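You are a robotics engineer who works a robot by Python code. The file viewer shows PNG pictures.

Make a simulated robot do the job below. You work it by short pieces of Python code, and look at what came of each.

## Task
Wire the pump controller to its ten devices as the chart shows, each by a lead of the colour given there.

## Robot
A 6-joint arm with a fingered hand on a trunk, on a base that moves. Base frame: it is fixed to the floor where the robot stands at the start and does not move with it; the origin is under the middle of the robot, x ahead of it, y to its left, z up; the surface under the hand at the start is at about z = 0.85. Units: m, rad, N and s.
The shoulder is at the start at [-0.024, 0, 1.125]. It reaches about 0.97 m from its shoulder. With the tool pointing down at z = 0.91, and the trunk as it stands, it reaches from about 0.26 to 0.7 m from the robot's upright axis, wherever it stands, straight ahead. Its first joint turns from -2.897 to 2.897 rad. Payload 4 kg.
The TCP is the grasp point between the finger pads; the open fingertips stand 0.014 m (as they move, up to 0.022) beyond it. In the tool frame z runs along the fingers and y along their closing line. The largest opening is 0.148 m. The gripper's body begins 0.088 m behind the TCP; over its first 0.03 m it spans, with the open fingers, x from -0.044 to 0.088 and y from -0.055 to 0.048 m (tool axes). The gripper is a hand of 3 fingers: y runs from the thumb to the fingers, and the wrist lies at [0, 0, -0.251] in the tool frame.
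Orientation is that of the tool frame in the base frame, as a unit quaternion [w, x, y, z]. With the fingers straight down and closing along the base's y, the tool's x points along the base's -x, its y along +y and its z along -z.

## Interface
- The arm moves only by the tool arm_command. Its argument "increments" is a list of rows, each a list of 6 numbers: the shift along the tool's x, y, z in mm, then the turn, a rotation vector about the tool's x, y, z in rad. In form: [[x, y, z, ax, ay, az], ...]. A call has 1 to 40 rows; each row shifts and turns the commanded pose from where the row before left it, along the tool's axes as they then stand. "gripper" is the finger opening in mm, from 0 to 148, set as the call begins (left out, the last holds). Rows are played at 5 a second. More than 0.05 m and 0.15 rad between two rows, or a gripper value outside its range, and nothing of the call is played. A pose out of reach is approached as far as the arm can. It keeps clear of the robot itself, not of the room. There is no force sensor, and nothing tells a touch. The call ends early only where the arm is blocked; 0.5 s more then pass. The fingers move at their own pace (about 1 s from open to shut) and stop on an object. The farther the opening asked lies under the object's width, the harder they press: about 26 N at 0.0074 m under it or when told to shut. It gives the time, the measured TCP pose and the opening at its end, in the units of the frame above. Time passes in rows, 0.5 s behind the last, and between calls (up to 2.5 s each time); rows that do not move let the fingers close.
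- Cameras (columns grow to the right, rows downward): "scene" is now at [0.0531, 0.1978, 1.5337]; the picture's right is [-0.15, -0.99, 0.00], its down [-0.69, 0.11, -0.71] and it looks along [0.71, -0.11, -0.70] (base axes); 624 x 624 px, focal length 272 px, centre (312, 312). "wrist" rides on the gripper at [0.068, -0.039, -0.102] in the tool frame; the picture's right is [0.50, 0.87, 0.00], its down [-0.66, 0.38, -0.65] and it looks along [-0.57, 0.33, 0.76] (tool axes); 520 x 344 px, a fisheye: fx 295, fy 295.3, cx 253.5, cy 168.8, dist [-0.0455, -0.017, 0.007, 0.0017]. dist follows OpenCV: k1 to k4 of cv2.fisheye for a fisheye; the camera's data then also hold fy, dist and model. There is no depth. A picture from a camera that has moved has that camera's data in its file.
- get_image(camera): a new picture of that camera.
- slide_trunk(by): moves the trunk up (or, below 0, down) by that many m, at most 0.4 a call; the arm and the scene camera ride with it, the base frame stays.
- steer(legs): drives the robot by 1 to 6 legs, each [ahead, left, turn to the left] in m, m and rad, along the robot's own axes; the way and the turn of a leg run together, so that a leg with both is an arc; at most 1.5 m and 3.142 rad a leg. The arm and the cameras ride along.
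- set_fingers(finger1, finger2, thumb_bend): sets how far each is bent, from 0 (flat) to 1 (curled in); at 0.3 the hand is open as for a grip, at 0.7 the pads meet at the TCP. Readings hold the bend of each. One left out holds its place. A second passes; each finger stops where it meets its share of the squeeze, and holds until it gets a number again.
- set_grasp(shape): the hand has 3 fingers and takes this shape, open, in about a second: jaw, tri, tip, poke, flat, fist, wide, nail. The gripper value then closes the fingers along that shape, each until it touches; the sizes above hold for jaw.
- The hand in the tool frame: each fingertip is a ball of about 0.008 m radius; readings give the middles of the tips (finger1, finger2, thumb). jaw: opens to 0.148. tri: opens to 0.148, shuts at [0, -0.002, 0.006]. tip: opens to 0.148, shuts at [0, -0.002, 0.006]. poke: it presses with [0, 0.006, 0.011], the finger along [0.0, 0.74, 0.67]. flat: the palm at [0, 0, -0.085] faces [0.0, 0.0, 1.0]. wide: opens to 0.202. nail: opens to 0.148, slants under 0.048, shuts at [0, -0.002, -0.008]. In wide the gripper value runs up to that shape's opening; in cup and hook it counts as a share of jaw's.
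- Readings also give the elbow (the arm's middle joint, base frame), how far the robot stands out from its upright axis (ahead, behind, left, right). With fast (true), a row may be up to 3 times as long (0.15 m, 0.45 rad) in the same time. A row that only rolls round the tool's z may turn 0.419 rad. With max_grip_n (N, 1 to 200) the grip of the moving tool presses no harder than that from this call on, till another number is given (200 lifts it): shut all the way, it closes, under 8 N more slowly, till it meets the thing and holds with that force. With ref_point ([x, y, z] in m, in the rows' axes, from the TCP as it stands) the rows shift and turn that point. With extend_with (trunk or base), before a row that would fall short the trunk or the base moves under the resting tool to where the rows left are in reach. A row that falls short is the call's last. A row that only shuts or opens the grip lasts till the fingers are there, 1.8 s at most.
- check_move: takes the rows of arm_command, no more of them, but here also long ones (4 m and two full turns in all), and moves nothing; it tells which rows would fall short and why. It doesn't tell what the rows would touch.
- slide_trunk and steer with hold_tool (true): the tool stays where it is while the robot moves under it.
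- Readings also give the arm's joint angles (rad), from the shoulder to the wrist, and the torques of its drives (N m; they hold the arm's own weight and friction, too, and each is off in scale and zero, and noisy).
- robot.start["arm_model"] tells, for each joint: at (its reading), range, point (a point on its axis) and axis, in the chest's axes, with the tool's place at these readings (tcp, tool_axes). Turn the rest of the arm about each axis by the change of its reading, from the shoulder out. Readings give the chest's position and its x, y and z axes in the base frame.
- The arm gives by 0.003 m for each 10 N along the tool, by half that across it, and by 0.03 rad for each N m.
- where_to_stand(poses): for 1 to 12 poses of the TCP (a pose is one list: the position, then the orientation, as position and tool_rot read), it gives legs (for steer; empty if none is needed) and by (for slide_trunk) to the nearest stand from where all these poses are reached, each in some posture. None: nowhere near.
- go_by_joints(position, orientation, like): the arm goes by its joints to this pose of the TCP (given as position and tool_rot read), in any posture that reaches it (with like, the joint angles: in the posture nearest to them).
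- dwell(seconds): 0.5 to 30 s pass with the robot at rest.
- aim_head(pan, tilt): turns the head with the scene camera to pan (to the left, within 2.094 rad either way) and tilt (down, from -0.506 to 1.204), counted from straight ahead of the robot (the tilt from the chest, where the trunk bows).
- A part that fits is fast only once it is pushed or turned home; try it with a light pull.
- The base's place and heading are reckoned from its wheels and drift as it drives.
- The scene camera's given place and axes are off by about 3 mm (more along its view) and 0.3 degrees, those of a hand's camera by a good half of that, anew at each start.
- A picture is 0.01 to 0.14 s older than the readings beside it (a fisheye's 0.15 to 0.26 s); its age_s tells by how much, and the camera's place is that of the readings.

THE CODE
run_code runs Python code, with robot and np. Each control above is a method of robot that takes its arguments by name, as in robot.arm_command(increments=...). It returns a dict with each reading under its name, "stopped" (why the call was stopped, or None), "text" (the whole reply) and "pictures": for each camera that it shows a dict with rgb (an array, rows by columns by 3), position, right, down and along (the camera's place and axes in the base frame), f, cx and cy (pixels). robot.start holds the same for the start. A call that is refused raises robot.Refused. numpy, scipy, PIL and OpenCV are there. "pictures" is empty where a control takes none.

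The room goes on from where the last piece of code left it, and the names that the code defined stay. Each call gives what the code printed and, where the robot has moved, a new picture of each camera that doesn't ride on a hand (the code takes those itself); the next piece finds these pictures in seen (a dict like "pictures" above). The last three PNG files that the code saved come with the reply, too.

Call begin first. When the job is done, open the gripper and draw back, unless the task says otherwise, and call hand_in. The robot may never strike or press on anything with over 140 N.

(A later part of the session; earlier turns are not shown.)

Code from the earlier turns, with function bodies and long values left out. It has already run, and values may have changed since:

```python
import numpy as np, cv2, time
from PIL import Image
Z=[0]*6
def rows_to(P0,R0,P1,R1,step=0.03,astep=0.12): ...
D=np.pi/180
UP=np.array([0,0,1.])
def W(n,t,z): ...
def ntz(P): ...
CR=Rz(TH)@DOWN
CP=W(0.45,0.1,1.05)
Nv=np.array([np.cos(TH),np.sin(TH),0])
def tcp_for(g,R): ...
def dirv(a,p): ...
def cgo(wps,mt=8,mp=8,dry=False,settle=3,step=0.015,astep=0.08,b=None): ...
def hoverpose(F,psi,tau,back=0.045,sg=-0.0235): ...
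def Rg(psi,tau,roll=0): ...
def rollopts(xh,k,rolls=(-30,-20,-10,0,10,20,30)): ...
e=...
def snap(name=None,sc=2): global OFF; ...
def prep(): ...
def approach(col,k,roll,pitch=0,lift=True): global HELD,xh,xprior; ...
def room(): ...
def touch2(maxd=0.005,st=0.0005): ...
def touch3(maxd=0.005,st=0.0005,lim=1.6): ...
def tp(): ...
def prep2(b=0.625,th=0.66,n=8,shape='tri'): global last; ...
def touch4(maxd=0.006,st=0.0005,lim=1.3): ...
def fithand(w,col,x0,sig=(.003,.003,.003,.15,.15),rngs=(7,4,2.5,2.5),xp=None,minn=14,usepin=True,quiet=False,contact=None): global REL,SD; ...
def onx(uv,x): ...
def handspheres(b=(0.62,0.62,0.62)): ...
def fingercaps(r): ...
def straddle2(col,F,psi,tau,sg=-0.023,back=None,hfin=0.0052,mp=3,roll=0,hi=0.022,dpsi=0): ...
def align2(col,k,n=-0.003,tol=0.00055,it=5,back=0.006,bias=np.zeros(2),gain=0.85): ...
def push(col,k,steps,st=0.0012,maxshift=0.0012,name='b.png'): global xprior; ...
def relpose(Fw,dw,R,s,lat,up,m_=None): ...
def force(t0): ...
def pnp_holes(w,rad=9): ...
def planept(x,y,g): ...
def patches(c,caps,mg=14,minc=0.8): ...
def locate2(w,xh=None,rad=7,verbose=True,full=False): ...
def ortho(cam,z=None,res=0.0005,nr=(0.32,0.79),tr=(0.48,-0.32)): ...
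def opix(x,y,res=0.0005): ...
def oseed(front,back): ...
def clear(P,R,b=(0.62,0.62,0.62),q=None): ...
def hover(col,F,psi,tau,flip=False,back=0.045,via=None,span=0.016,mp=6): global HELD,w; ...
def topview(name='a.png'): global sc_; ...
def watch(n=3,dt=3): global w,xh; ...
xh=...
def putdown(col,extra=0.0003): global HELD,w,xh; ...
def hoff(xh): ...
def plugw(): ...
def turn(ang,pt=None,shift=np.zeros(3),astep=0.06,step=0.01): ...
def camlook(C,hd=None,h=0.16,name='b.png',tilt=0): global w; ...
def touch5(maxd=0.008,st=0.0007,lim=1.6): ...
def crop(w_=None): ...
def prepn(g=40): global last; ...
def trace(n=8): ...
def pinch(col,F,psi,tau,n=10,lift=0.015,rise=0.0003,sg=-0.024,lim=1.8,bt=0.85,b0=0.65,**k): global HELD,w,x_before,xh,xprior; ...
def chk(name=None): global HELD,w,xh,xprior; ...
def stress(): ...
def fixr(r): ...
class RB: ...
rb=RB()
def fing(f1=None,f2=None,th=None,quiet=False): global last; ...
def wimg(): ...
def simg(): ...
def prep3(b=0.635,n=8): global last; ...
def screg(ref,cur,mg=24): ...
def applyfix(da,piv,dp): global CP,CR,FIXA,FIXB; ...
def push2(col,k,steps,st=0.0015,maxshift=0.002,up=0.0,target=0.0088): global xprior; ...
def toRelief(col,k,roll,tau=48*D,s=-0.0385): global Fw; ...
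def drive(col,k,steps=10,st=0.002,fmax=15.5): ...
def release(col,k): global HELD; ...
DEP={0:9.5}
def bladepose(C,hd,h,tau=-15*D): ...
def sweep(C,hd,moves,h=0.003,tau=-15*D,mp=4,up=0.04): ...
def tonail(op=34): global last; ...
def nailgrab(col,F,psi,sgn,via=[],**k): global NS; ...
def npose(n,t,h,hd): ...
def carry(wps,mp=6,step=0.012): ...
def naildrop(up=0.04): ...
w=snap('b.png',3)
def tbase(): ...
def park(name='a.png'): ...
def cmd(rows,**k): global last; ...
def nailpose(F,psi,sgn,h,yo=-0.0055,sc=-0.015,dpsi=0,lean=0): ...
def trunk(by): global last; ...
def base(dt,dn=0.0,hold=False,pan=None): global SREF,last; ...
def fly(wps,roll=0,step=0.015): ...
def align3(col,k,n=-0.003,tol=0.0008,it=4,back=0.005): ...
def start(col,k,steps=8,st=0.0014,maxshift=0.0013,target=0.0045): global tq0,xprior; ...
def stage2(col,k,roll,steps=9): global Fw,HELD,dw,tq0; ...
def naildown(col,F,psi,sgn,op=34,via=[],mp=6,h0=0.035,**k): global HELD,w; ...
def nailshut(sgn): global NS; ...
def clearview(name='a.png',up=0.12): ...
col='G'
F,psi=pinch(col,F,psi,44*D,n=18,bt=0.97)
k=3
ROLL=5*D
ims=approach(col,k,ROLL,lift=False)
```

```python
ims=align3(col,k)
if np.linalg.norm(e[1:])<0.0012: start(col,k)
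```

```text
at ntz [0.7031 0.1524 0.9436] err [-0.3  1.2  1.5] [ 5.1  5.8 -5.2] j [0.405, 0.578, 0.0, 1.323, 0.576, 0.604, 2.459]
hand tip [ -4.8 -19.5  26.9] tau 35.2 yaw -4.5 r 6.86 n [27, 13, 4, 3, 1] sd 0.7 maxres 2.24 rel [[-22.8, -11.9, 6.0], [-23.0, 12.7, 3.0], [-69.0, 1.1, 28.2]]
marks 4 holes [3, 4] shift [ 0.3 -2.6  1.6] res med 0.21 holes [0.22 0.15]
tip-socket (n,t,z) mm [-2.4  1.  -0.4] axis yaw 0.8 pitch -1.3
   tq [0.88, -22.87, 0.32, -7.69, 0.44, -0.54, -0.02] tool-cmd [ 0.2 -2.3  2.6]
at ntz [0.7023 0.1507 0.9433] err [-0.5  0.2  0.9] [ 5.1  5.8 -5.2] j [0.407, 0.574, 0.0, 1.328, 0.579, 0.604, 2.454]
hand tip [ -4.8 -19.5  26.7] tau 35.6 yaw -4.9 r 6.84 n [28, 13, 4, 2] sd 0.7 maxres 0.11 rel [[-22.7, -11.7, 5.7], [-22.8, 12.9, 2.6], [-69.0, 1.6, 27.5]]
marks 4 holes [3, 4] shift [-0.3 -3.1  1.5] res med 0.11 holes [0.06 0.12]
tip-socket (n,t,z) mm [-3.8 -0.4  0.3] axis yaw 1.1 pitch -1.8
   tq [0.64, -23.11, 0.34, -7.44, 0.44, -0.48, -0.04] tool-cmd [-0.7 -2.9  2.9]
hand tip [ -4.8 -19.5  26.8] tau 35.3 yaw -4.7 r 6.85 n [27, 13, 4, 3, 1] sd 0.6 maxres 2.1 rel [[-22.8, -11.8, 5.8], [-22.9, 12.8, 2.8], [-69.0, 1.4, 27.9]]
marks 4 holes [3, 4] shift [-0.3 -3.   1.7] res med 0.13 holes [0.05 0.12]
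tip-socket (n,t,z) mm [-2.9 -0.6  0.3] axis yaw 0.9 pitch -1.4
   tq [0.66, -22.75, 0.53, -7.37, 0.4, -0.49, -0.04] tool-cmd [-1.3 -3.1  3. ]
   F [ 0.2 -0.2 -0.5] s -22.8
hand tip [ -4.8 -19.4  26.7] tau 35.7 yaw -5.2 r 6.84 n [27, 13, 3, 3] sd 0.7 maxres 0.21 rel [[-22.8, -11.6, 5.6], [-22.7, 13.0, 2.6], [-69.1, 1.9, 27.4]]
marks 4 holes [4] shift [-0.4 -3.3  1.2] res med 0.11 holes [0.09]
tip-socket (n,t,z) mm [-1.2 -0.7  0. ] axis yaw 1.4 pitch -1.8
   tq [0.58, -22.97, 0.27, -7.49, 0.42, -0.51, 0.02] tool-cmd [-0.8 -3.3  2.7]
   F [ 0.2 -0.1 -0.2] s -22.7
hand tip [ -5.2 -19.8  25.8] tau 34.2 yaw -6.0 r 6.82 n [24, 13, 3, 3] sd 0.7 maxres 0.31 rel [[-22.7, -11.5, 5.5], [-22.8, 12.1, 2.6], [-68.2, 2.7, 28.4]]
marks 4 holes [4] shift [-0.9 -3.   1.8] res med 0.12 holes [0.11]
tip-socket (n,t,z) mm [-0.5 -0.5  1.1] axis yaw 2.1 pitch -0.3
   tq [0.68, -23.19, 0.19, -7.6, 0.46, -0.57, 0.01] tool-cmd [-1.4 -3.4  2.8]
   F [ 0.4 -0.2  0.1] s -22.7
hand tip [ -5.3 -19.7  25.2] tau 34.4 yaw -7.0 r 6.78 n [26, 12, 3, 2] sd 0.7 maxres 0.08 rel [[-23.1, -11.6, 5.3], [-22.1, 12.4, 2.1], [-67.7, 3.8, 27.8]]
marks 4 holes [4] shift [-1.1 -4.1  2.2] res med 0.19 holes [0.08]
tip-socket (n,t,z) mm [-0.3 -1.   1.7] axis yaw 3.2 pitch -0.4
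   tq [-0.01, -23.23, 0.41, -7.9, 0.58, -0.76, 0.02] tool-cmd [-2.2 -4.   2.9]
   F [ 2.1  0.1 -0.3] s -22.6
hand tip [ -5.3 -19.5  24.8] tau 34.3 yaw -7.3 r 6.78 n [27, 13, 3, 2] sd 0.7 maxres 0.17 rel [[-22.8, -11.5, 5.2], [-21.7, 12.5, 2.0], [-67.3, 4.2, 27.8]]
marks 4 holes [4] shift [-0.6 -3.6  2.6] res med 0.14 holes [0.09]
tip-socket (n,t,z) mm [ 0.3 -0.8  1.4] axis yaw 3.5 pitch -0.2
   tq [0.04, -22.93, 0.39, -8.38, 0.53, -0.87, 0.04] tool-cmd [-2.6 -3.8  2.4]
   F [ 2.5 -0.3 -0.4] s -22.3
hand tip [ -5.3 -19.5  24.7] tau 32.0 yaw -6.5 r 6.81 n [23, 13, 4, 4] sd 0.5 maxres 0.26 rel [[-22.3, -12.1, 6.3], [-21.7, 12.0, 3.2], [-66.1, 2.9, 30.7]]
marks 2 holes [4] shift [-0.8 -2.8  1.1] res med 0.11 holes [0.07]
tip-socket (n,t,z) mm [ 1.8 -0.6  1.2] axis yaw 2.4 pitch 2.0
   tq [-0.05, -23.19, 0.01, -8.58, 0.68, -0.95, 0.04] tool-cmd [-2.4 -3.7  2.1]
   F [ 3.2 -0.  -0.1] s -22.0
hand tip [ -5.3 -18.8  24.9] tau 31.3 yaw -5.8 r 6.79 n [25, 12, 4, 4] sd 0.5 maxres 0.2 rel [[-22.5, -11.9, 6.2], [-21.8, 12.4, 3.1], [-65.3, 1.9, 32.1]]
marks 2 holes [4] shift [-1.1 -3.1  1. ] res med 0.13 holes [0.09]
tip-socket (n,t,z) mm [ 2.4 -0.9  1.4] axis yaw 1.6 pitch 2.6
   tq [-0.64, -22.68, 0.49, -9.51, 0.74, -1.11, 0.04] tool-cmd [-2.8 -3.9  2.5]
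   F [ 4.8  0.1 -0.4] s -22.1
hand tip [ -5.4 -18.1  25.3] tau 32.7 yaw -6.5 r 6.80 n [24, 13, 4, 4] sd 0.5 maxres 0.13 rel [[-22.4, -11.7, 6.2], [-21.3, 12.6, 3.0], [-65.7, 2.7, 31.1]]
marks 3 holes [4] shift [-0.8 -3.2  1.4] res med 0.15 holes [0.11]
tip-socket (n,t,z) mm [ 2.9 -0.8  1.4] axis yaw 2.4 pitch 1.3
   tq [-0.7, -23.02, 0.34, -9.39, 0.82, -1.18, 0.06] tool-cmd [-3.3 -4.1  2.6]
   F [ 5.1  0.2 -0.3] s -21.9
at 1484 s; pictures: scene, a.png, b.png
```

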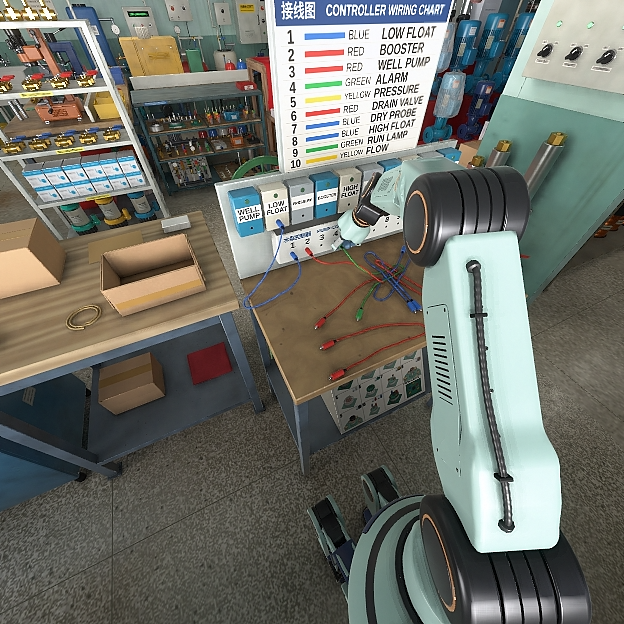

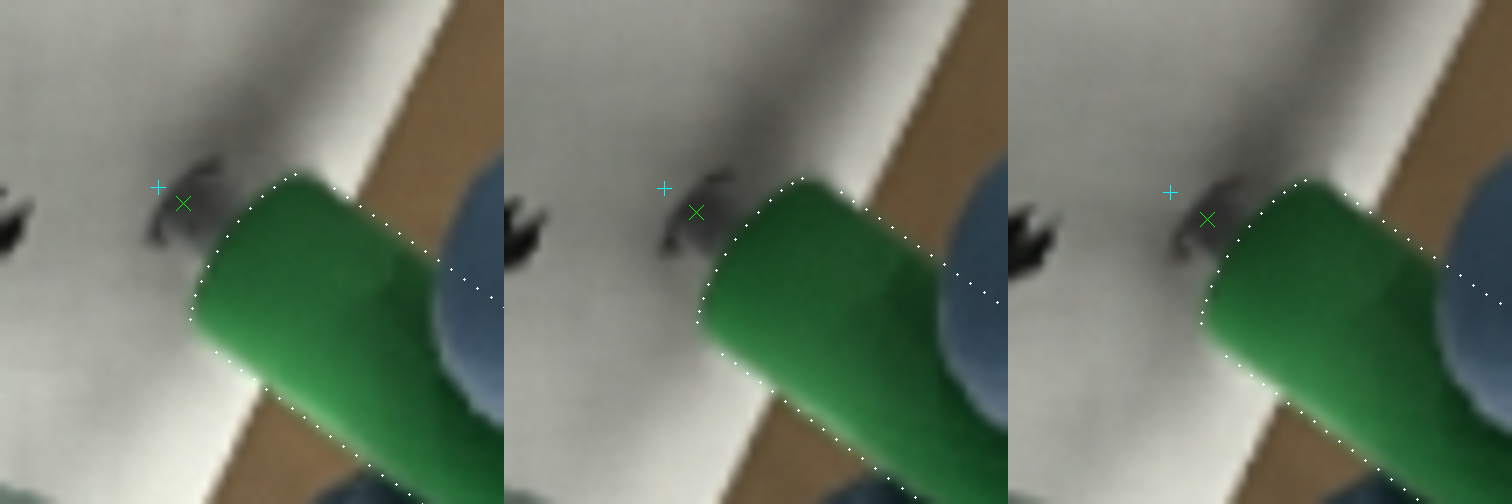

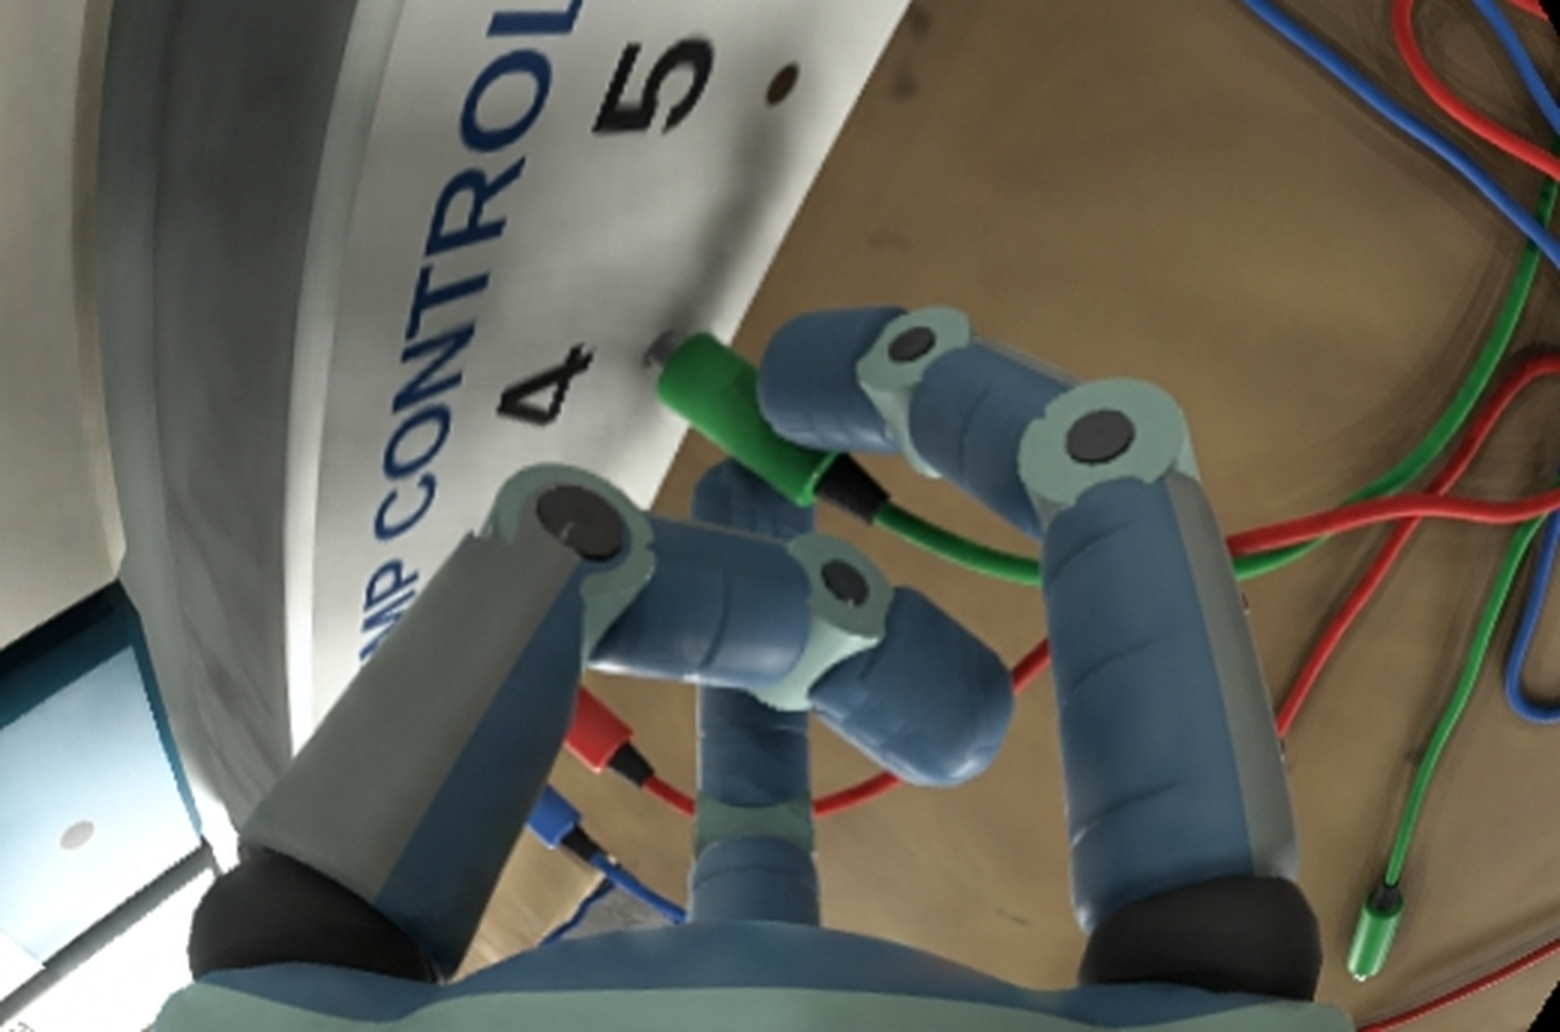

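```python
import io,contextlib
def quiet(f,*a,keep=('tip-socket','   F','STOP','cgo False','depth'),**k):
    buf=io.StringIO()
    try:
        with contextlib.redirect_stdout(buf): r=f(*a,**k)
    except Exception:
        print(buf.getvalue()[-3000:]);raise
    out=''
    for l in buf.getvalue().split('\n'):
        if l.startswith('hand tip'): rel=l[l.index('rel'):].split('],')[0][5:]+' '+l[l.index('tau'):l.index(' r ')]
        if l.startswith('tip-socket'): out+='\n'+l[22:]+' | '+rel
        elif l.startswith('   F'): out+=l
        elif l.startswith(keep): out+='\n'+l
    print(f.__name__,out);return r
quiet(start,col,k,steps=2)
if e[0]>0.003: quiet(stage2,col,k,ROLL)
```

```text
start 
[ 3.3 -0.8  1.3] axis yaw 1.8 pitch 1.4 | [-21.6, -11.7, 6.5 tau 32.5 yaw -5.9   F [ 1.7  0.2 -0.4] s -22.0
[ 3.6 -1.   1.5] axis yaw 1.6 pitch -0.3 | [-20.6, -10.9, 6.0 tau 34.1 yaw -5.4   F [ 2.5  0.2 -0.1] s -21.2
stage2 
[ 3.7 -0.7  1.2] axis yaw 1.1 pitch 3.0 | [-32.3, -22.0, 1.6 tau 30.9 yaw -5.3
[ 3.3 -0.3  0.7] axis yaw 2.2 pitch 1.4 | [-43.9, -19.4, -8.1 tau 46.6 yaw -2.4
[ 3.1 -0.3  0.8] axis yaw 2.5 pitch 1.1 | [-42.7, -19.2, -6.2 tau 46.9 yaw -2.7
[ 3.2 -0.4  0.8] axis yaw 2.2 pitch 1.5 | [-42.3, -20.6, -3.6 tau 46.5 yaw -2.5
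[ 4.5  0.4 -0.2] axis yaw 1.8 pitch -0.4 | [-37.4, -10.3, 2.4 tau 48.4 yaw -1.9
[ 4.6  0.5 -0.5] axis yaw 1.2 pitch -0.7 | [-37.0, -11.5, 2.5 tau 48.6 yaw -1.3   F [3.3 0.3 1.3]
[ 4.7  0.4 -0.3] axis yaw 0.1 pitch 1.1 | [-37.3, -11.8, 2.4 tau 46.7 yaw -0.3   F [5.4 0.  1.1]
[ 4.3 -0.1  0.4] axis yaw 0.9 pitch 1.6 | [-36.2, -10.2, 2.1 tau 46.3 yaw -1.1   F [9.3 0.1 0.3]
[ 5.2  0.2 -0. ] axis yaw 0.6 pitch 2.2 | [-35.7, -10.5, 2.4 tau 45.5 yaw -0.8   F [11.4 -0.2  0.7]
[7.9 0.2 0.1] axis yaw 0.4 pitch 2.9 | [-35.0, -10.2, 1.9 tau 44.8 yaw -0.6   F [11.8 -0.4  0.1]
[ 9.3  0.5 -0.2] axis yaw 0.0 pitch 3.2 | [-35.3, -10.8, 2.8 tau 44.5 yaw -0.3   F [ 9.5 -0.2  1. ]
[10.3  1.  -0.9] axis yaw -0.9 pitch 2.9 | [-37.2, -10.9, 3.3 tau 44.6 yaw 0.5   F [13.1 -0.2  0.8]
[ 9.8  0.5 -0.3] axis yaw -1.0 pitch 2.8 | [-36.5, -10.4, 2.6 tau 44.7 yaw 0.7   F [14.8 -0.1  0.6]
[10.   0.7 -0.6] axis yaw -1.7 pitch 3.3 | [-35.6, -11.0, 3.3 tau 43.9 yaw 1.3   F [19.2  1.1 -2.4]
at 1504 s; pictures: scene, a.png, b.png
```

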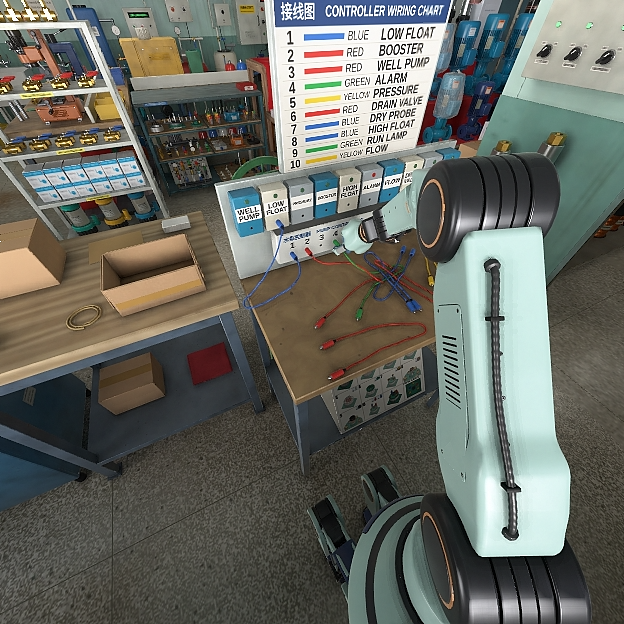

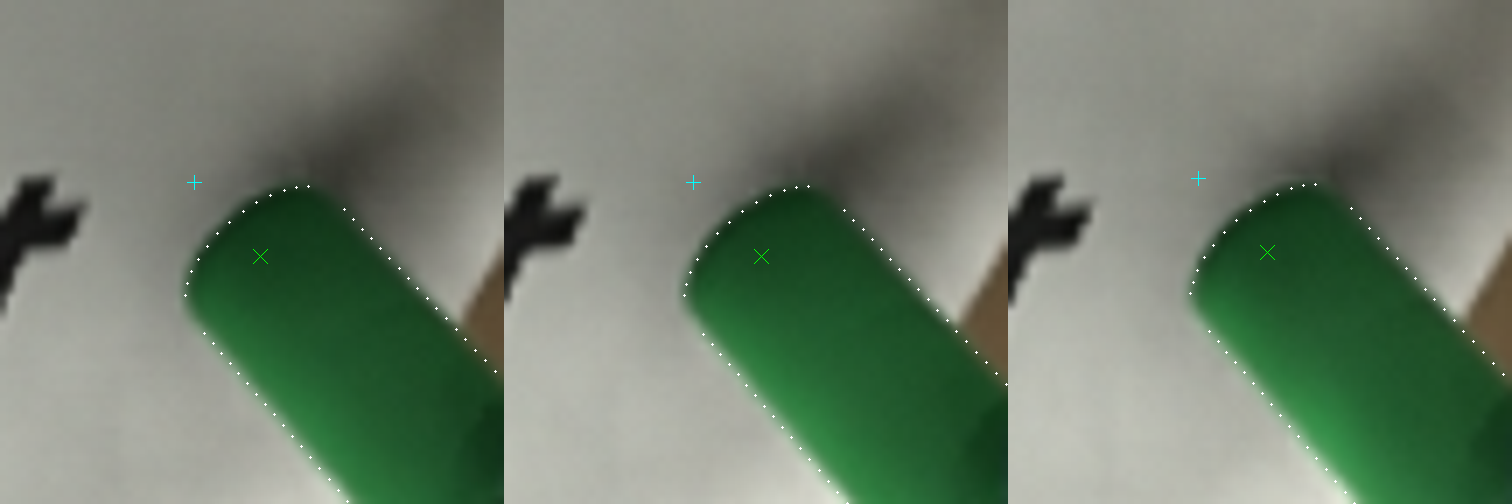

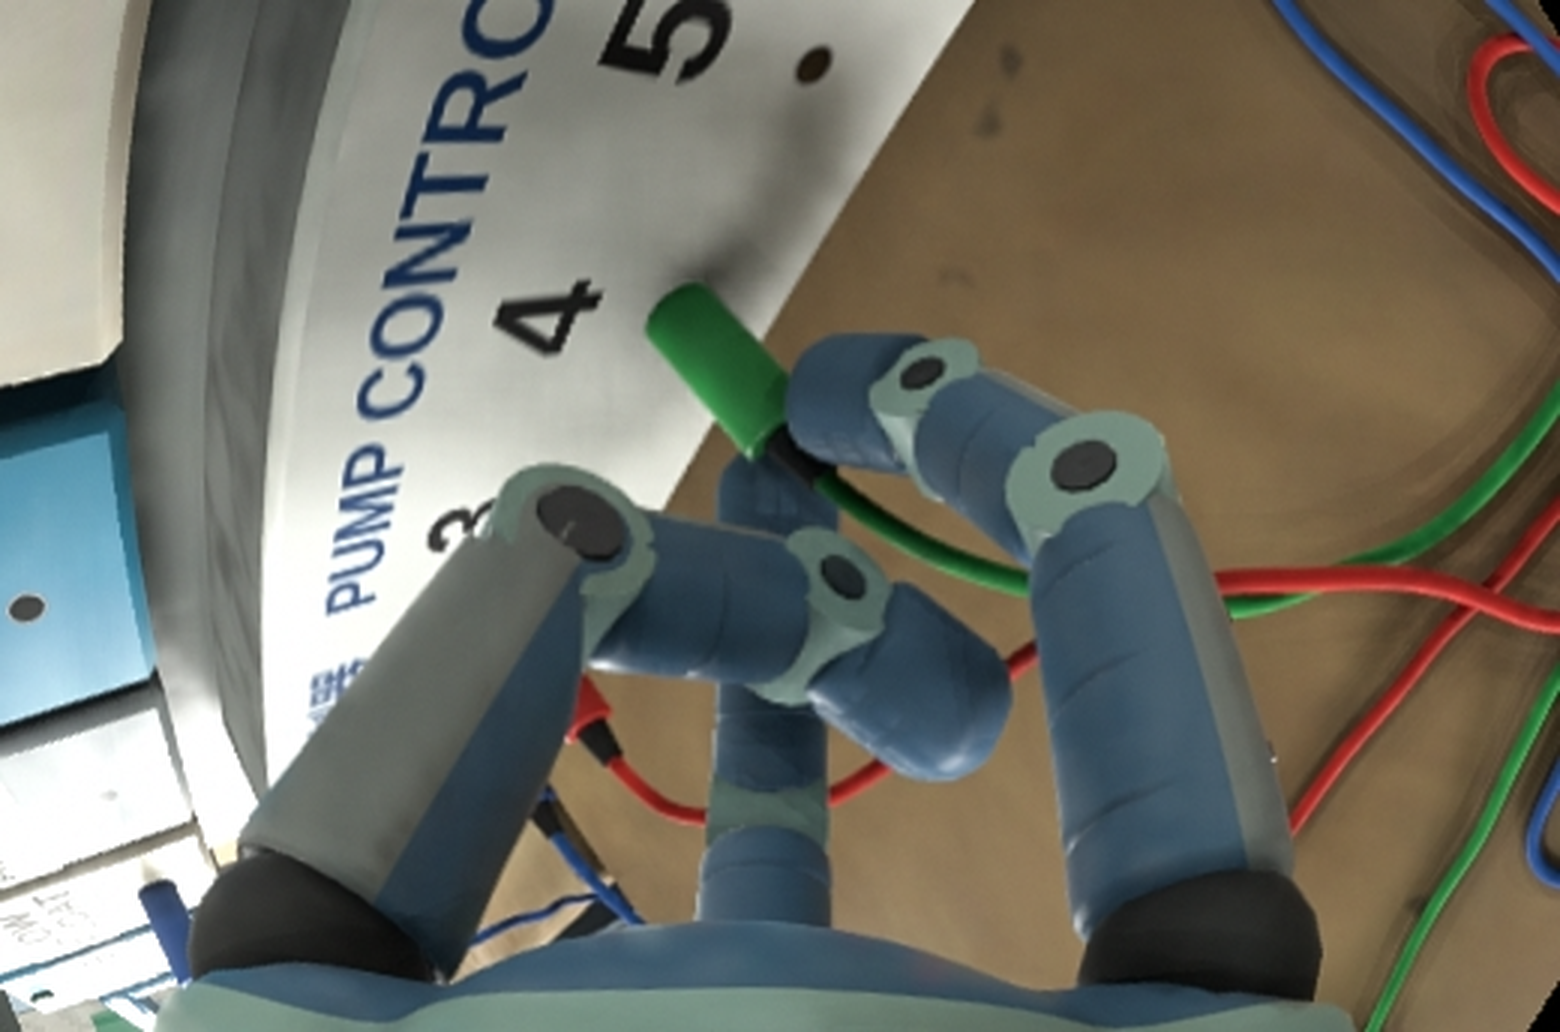

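```python
quiet(release,col,k);print(DEP)
def away(t=None,hd=100,name='a.png',z=1.10,n=0.47):
    t=tbase()+0.03 if t is None else t
    cgo([(CP+0.05*UP-0.04*Nv,CR),(W(n,t,z),Rg(hd*D,20*D))],step=0.03,astep=0.12,settle=1);topview(name)
away(0.42)
```

```text
release 
[8.7 0.1 0.3] axis yaw 0.1 pitch 1.3 | [-36.5, -22.4, -2.0 tau 46.6 yaw -0.4
{0: 9.5, 1: np.float64(9.1), 11: np.float64(9.5), 3: np.float64(8.7)}
cgo True 18 rows dip 0 err 0.0000 jump 0.14 table 121.1 tip panel 38.3 tip-plug3 j6 0.48..1.33 qend [0.09 0.04 0.   1.62 0.37 1.33 1.42]
at ntz [0.4685 0.422  1.1   ] err [-1.9  1.7  0. ] [-2.3  4.1  1.2] j [0.08, 0.04, 0.0, 1.621, 0.372, 1.335, 1.424]
at 1512 s; pictures: scene, a.png
```

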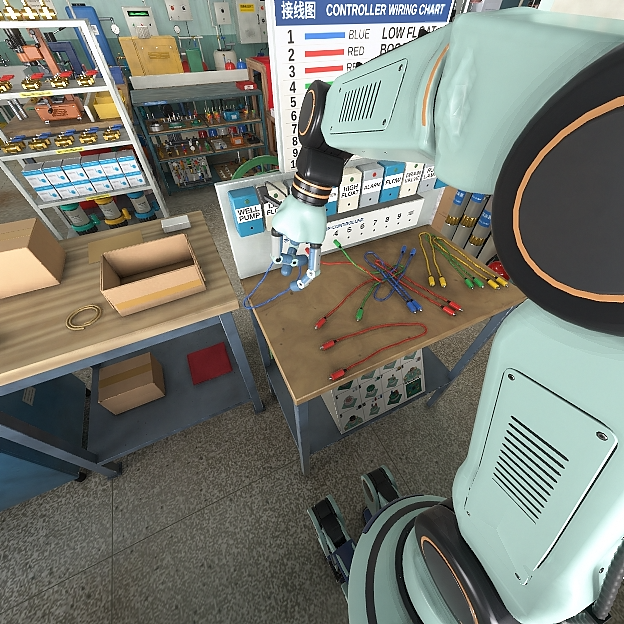

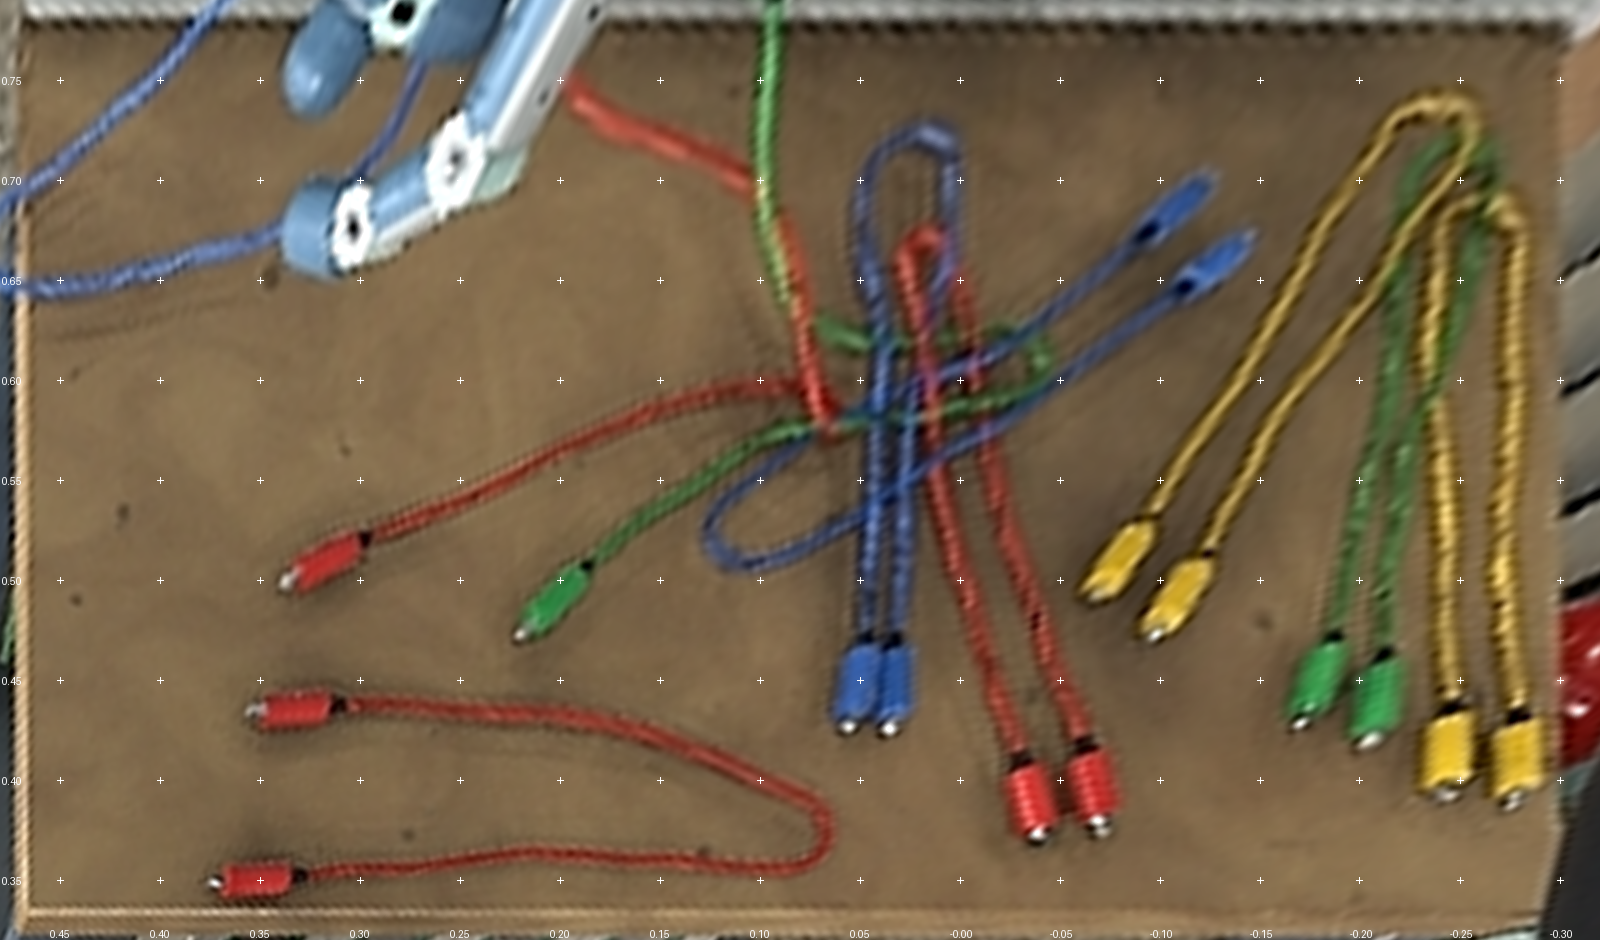

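```python
def pick(col_,front,back,via=None,mp=6,tau=44,**k):
    global col,F,psi
    col=col_;F,psi=oseed(front,back) if back is not None else front;print(ntz(F),psi/D)
    cmd([Z],max_grip_n=8);fing(0.635,0.635,None,quiet=True)
    F,psi=quiet(hover,col,F,psi,tau*D,via=via,mp=mp,keep=('cgo','coarse','fit'),**k)
    F,psi=quiet(pinch,col,F,psi,tau*D,n=18,bt=0.97,mp=min(mp,3),keep=('depth','touch','no touch','tips rel','STOP'))
    print(tp(),np.round(REL*1000,1).tolist(),'tau %.1f yaw %.1f'%(xh[3]/D,xh[4]/D))
F,psi=oseed((222,882),(291,878))
P,R=hoverpose(F,psi,44*D)
rows=rows_to(CP,CR,P,R,0.045,0.14)+rows_to(P,R,tcp_for(F-0.024*dirv(psi,0),R),R,0.045,0.14)
print(rb.check_move(increments=[[float(x) for x in r] for r in rows])['text'])
cgo([(P,R)],dry=True)
```

```text
every row is in reach
fingertips at the last pose, as now bent (base frame): [[0.296, 0.407, 0.855], [0.255, 0.396, 0.854], [0.286, 0.36, 0.876]]
cgo True 16 rows dip 0 err 0.0000 jump 0.06 table 30.1 tip panel 174.0 cam j6 1.22..1.31 qend [0.53 0.33 0.   2.06 0.76 1.22 0.47]
at 1512 s; pictures: scene
```

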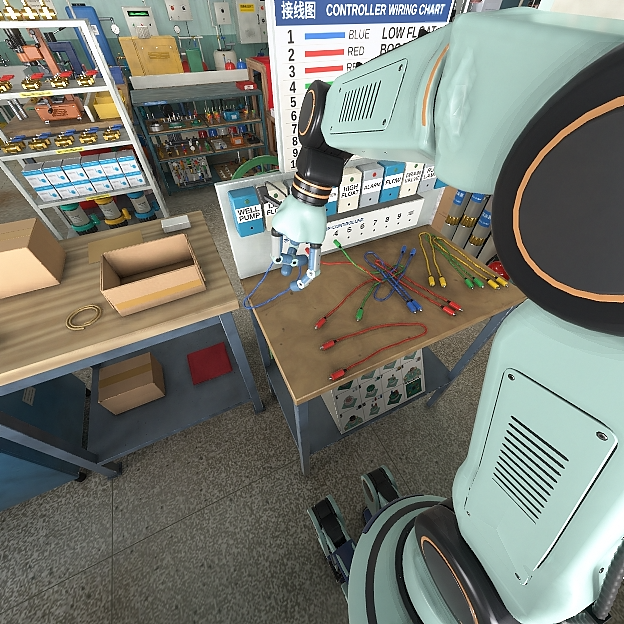

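```python
pick('R',(222,882),(291,878))
rollopts(xh,2,(0,5,10))
```

```text
[0.3491 0.3667 0.856 ] 104.80476036691506
hover 
cgo True 12 rows dip 0 err 0.0000 jump 0.08 table 31.2 tip panel 175.9 cam j6 1.22..1.31 qend [0.53 0.33 0.   2.06 0.76 1.22 0.47]
coarse 1.00 moved 2.8 mm
fit ntz [0.351  0.3675 0.8564] psi 106.0 pitch -0.1 {0: (48, 0.01), 1: (13, -0.04), 3: (9, 0.06), 4: (6, 0.12)}
pinch 
tips rel plug (along,left,up) f1,f2,th [[-23.7, -18.8, 17.1], [-22.8, 17.4, 16.9], [-66.4, -0.2, 35.9]]
tips rel plug (along,left,up) f1,f2,th [[-24.6, -18.0, 10.0], [-23.5, 18.2, 9.8], [-68.4, 0.4, 29.1]]
tips rel plug (along,left,up) f1,f2,th [[-24.2, -17.2, 5.3], [-22.7, 19.0, 5.0], [-67.8, 1.6, 24.4]]
touch after 7.5 mm [ 1.55  0.67 -1.26] z 0.8684
tips rel plug (along,left,up) f1,f2,th [[-22.7, -14.1, 4.1], [-22.9, 13.2, 3.5], [-68.4, -0.6, 20.0]]
depth 2.5 h0 -0.3
[[12.5, 3.4, 5.5], [-12.2, 4.4, 5.0], [-0.3, 29.1, -40.1]] [[-21.2, -11.8, 2.7], [-20.3, 12.9, 2.3], [-70.0, 4.9, 18.3]] tau 43.2 yaw -4.5
2 0: j5 0.81 j6 0.25/0.22 j7 2.23 e0.000
   5: j5 0.94 j6 0.33/0.31 j7 2.15 e0.000
   10: j5 1.03 j6 0.41/0.40 j7 2.11 e0.000
at 1537 s; pictures: scene, b.png, a.png
```

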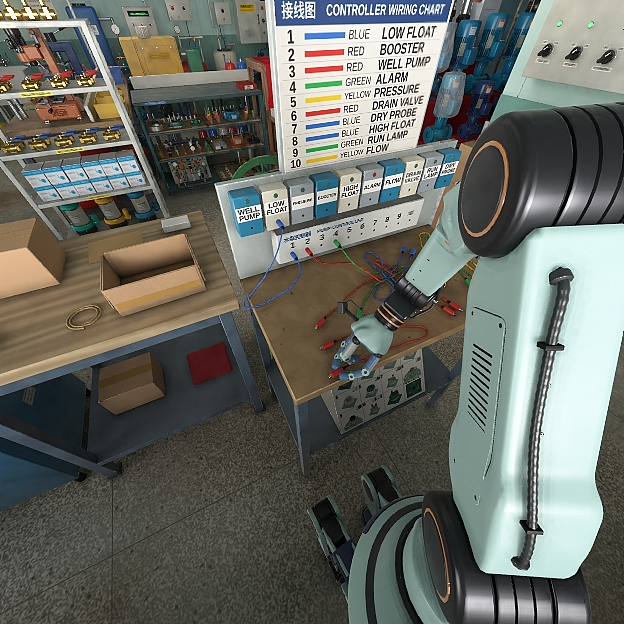

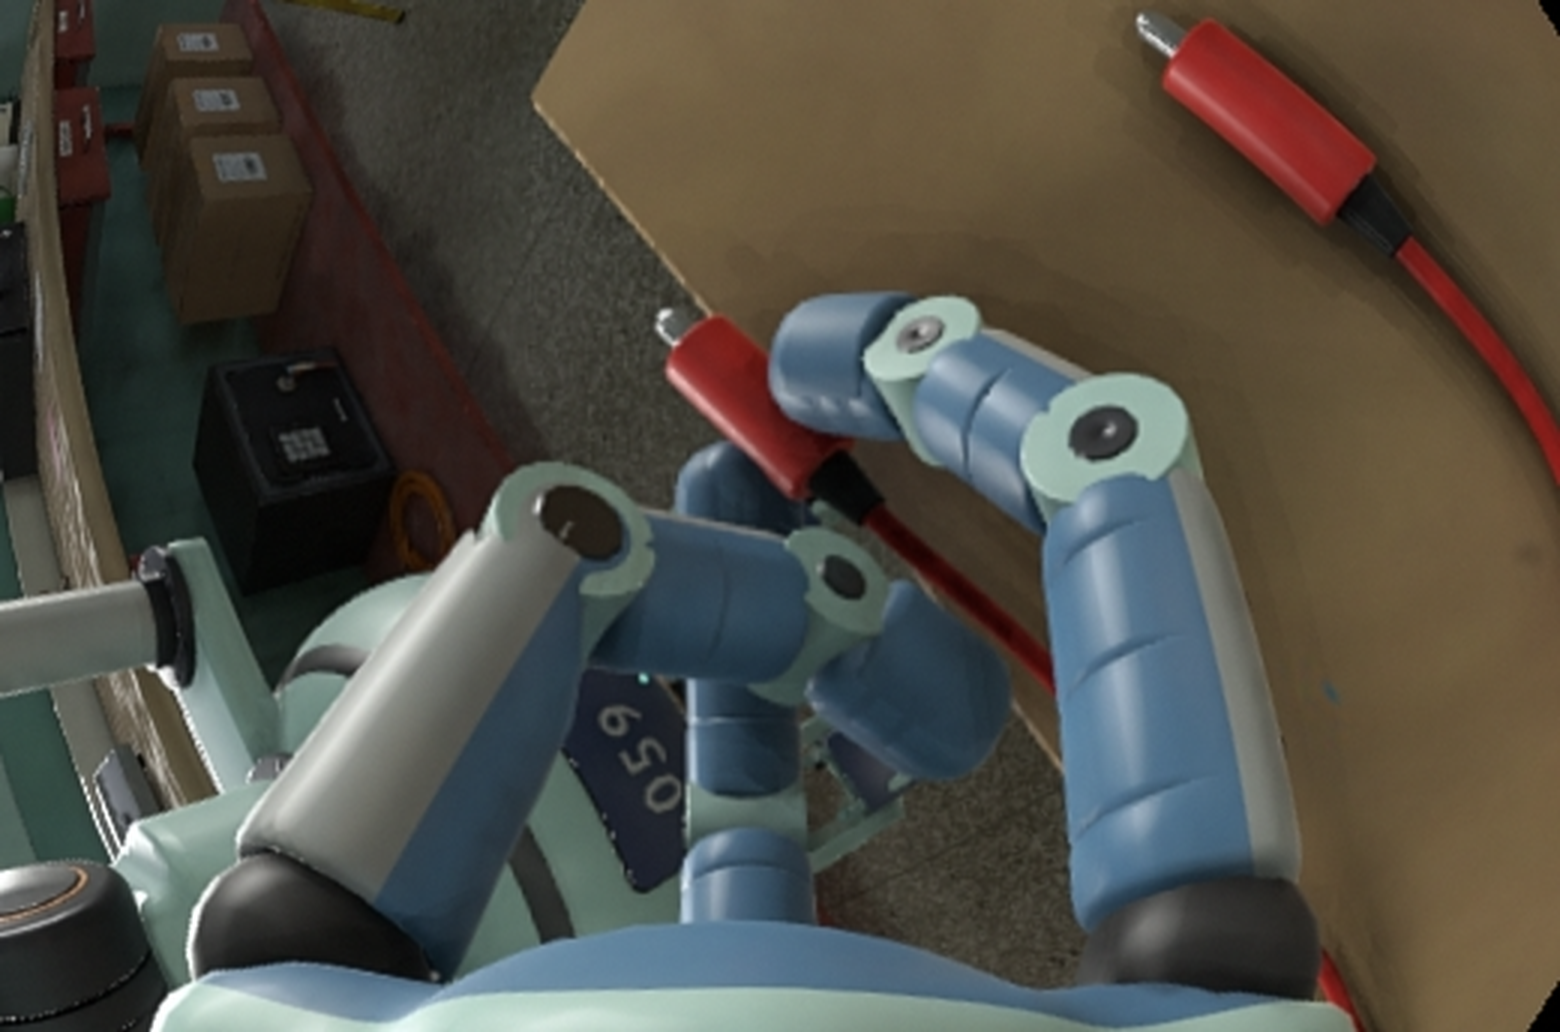

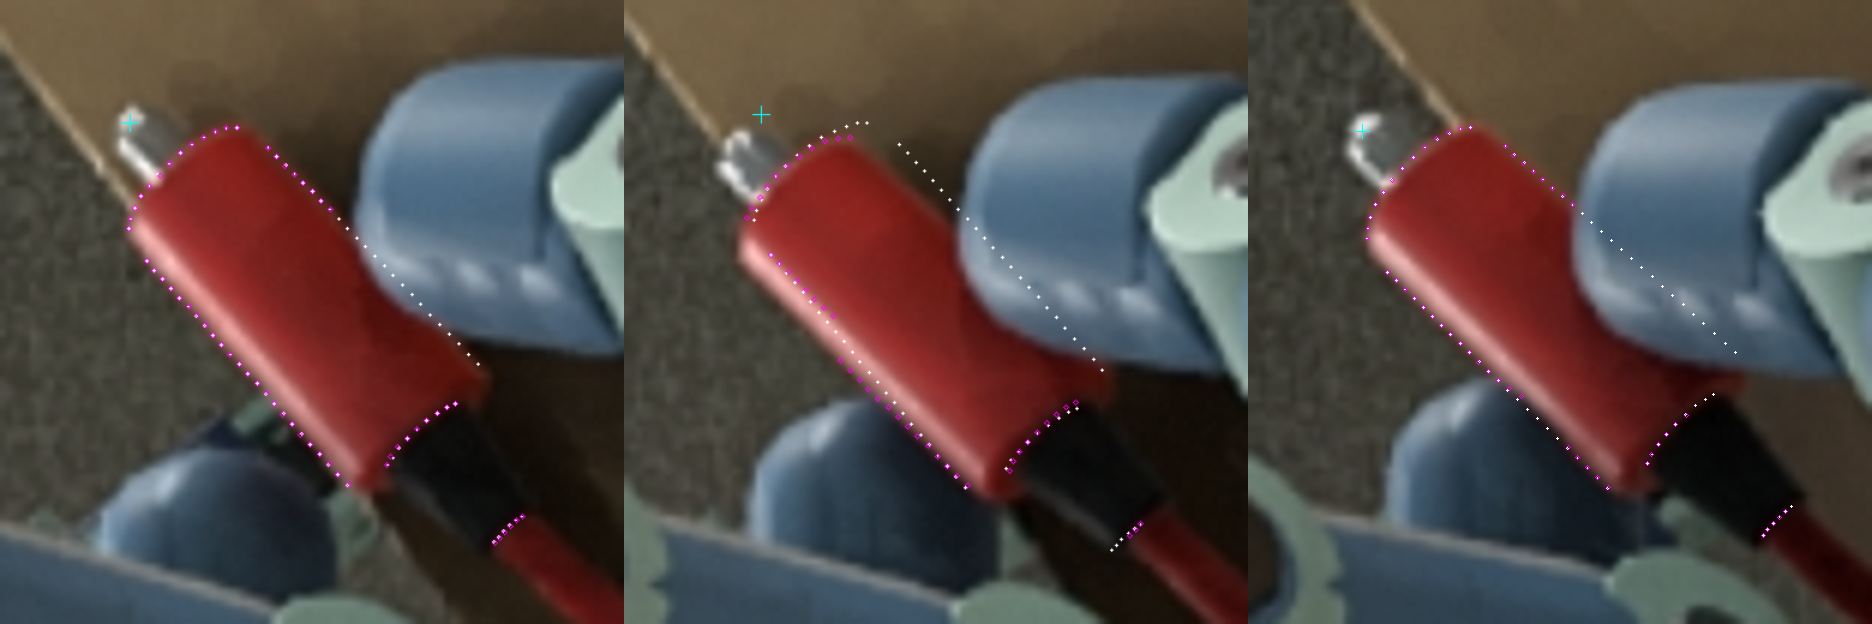

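```python
def show(ims=None):
    if ims: Image.fromarray(np.hstack(ims[-3:])).save('a.png')
    Image.fromarray(w['rgb']).resize((1300,860),Image.LANCZOS).save('b.png')
def flyq(wps,roll=0,dmax=7.0):
    quiet(fly,wps,roll=roll,keep=('   px','cgo False','STOP'))
    if REL[:2,2].mean()>dmax/1000: show();raise RuntimeError('plug is creeping out')
k=2;ROLL=10*D
flyq([(0.39,0.36,0.905,100),(0.47,0.315,0.965,80)])
flyq([(0.56,0.26,0.975,50),(0.64,0.215,0.96,25)],roll=ROLL)
show(quiet(approach,col,k,ROLL,lift=False))
```

```text
fly 
   px [[232.1, 115.9], [266.1, 148.1]] tau 40.9 yaw -2.8 s -21.4 depth 4.1 corr 3.5 [[12.5, 3.4, 5.5], [-12.2, 4.4, 5.0]]
fly 
   px [[231.7, 115.7], [266.8, 147.6]] tau 37.6 yaw -2.1 s -21.4 depth 5.4 corr 4.3 [[12.5, 3.4, 5.5], [-12.2, 4.4, 5.0]]
approach 
[-28.5  -0.9   1.7] axis yaw -0.3 pitch 0.2 | [-21.3, -13.5, 5.9 tau 37.2 yaw -1.9
[-13.7  -0.6   0.1] axis yaw 0.7 pitch -0.7 | [-21.4, -13.1, 5.5 tau 37.9 yaw -2.7
at 1546 s; pictures: scene, a.png, b.png
```

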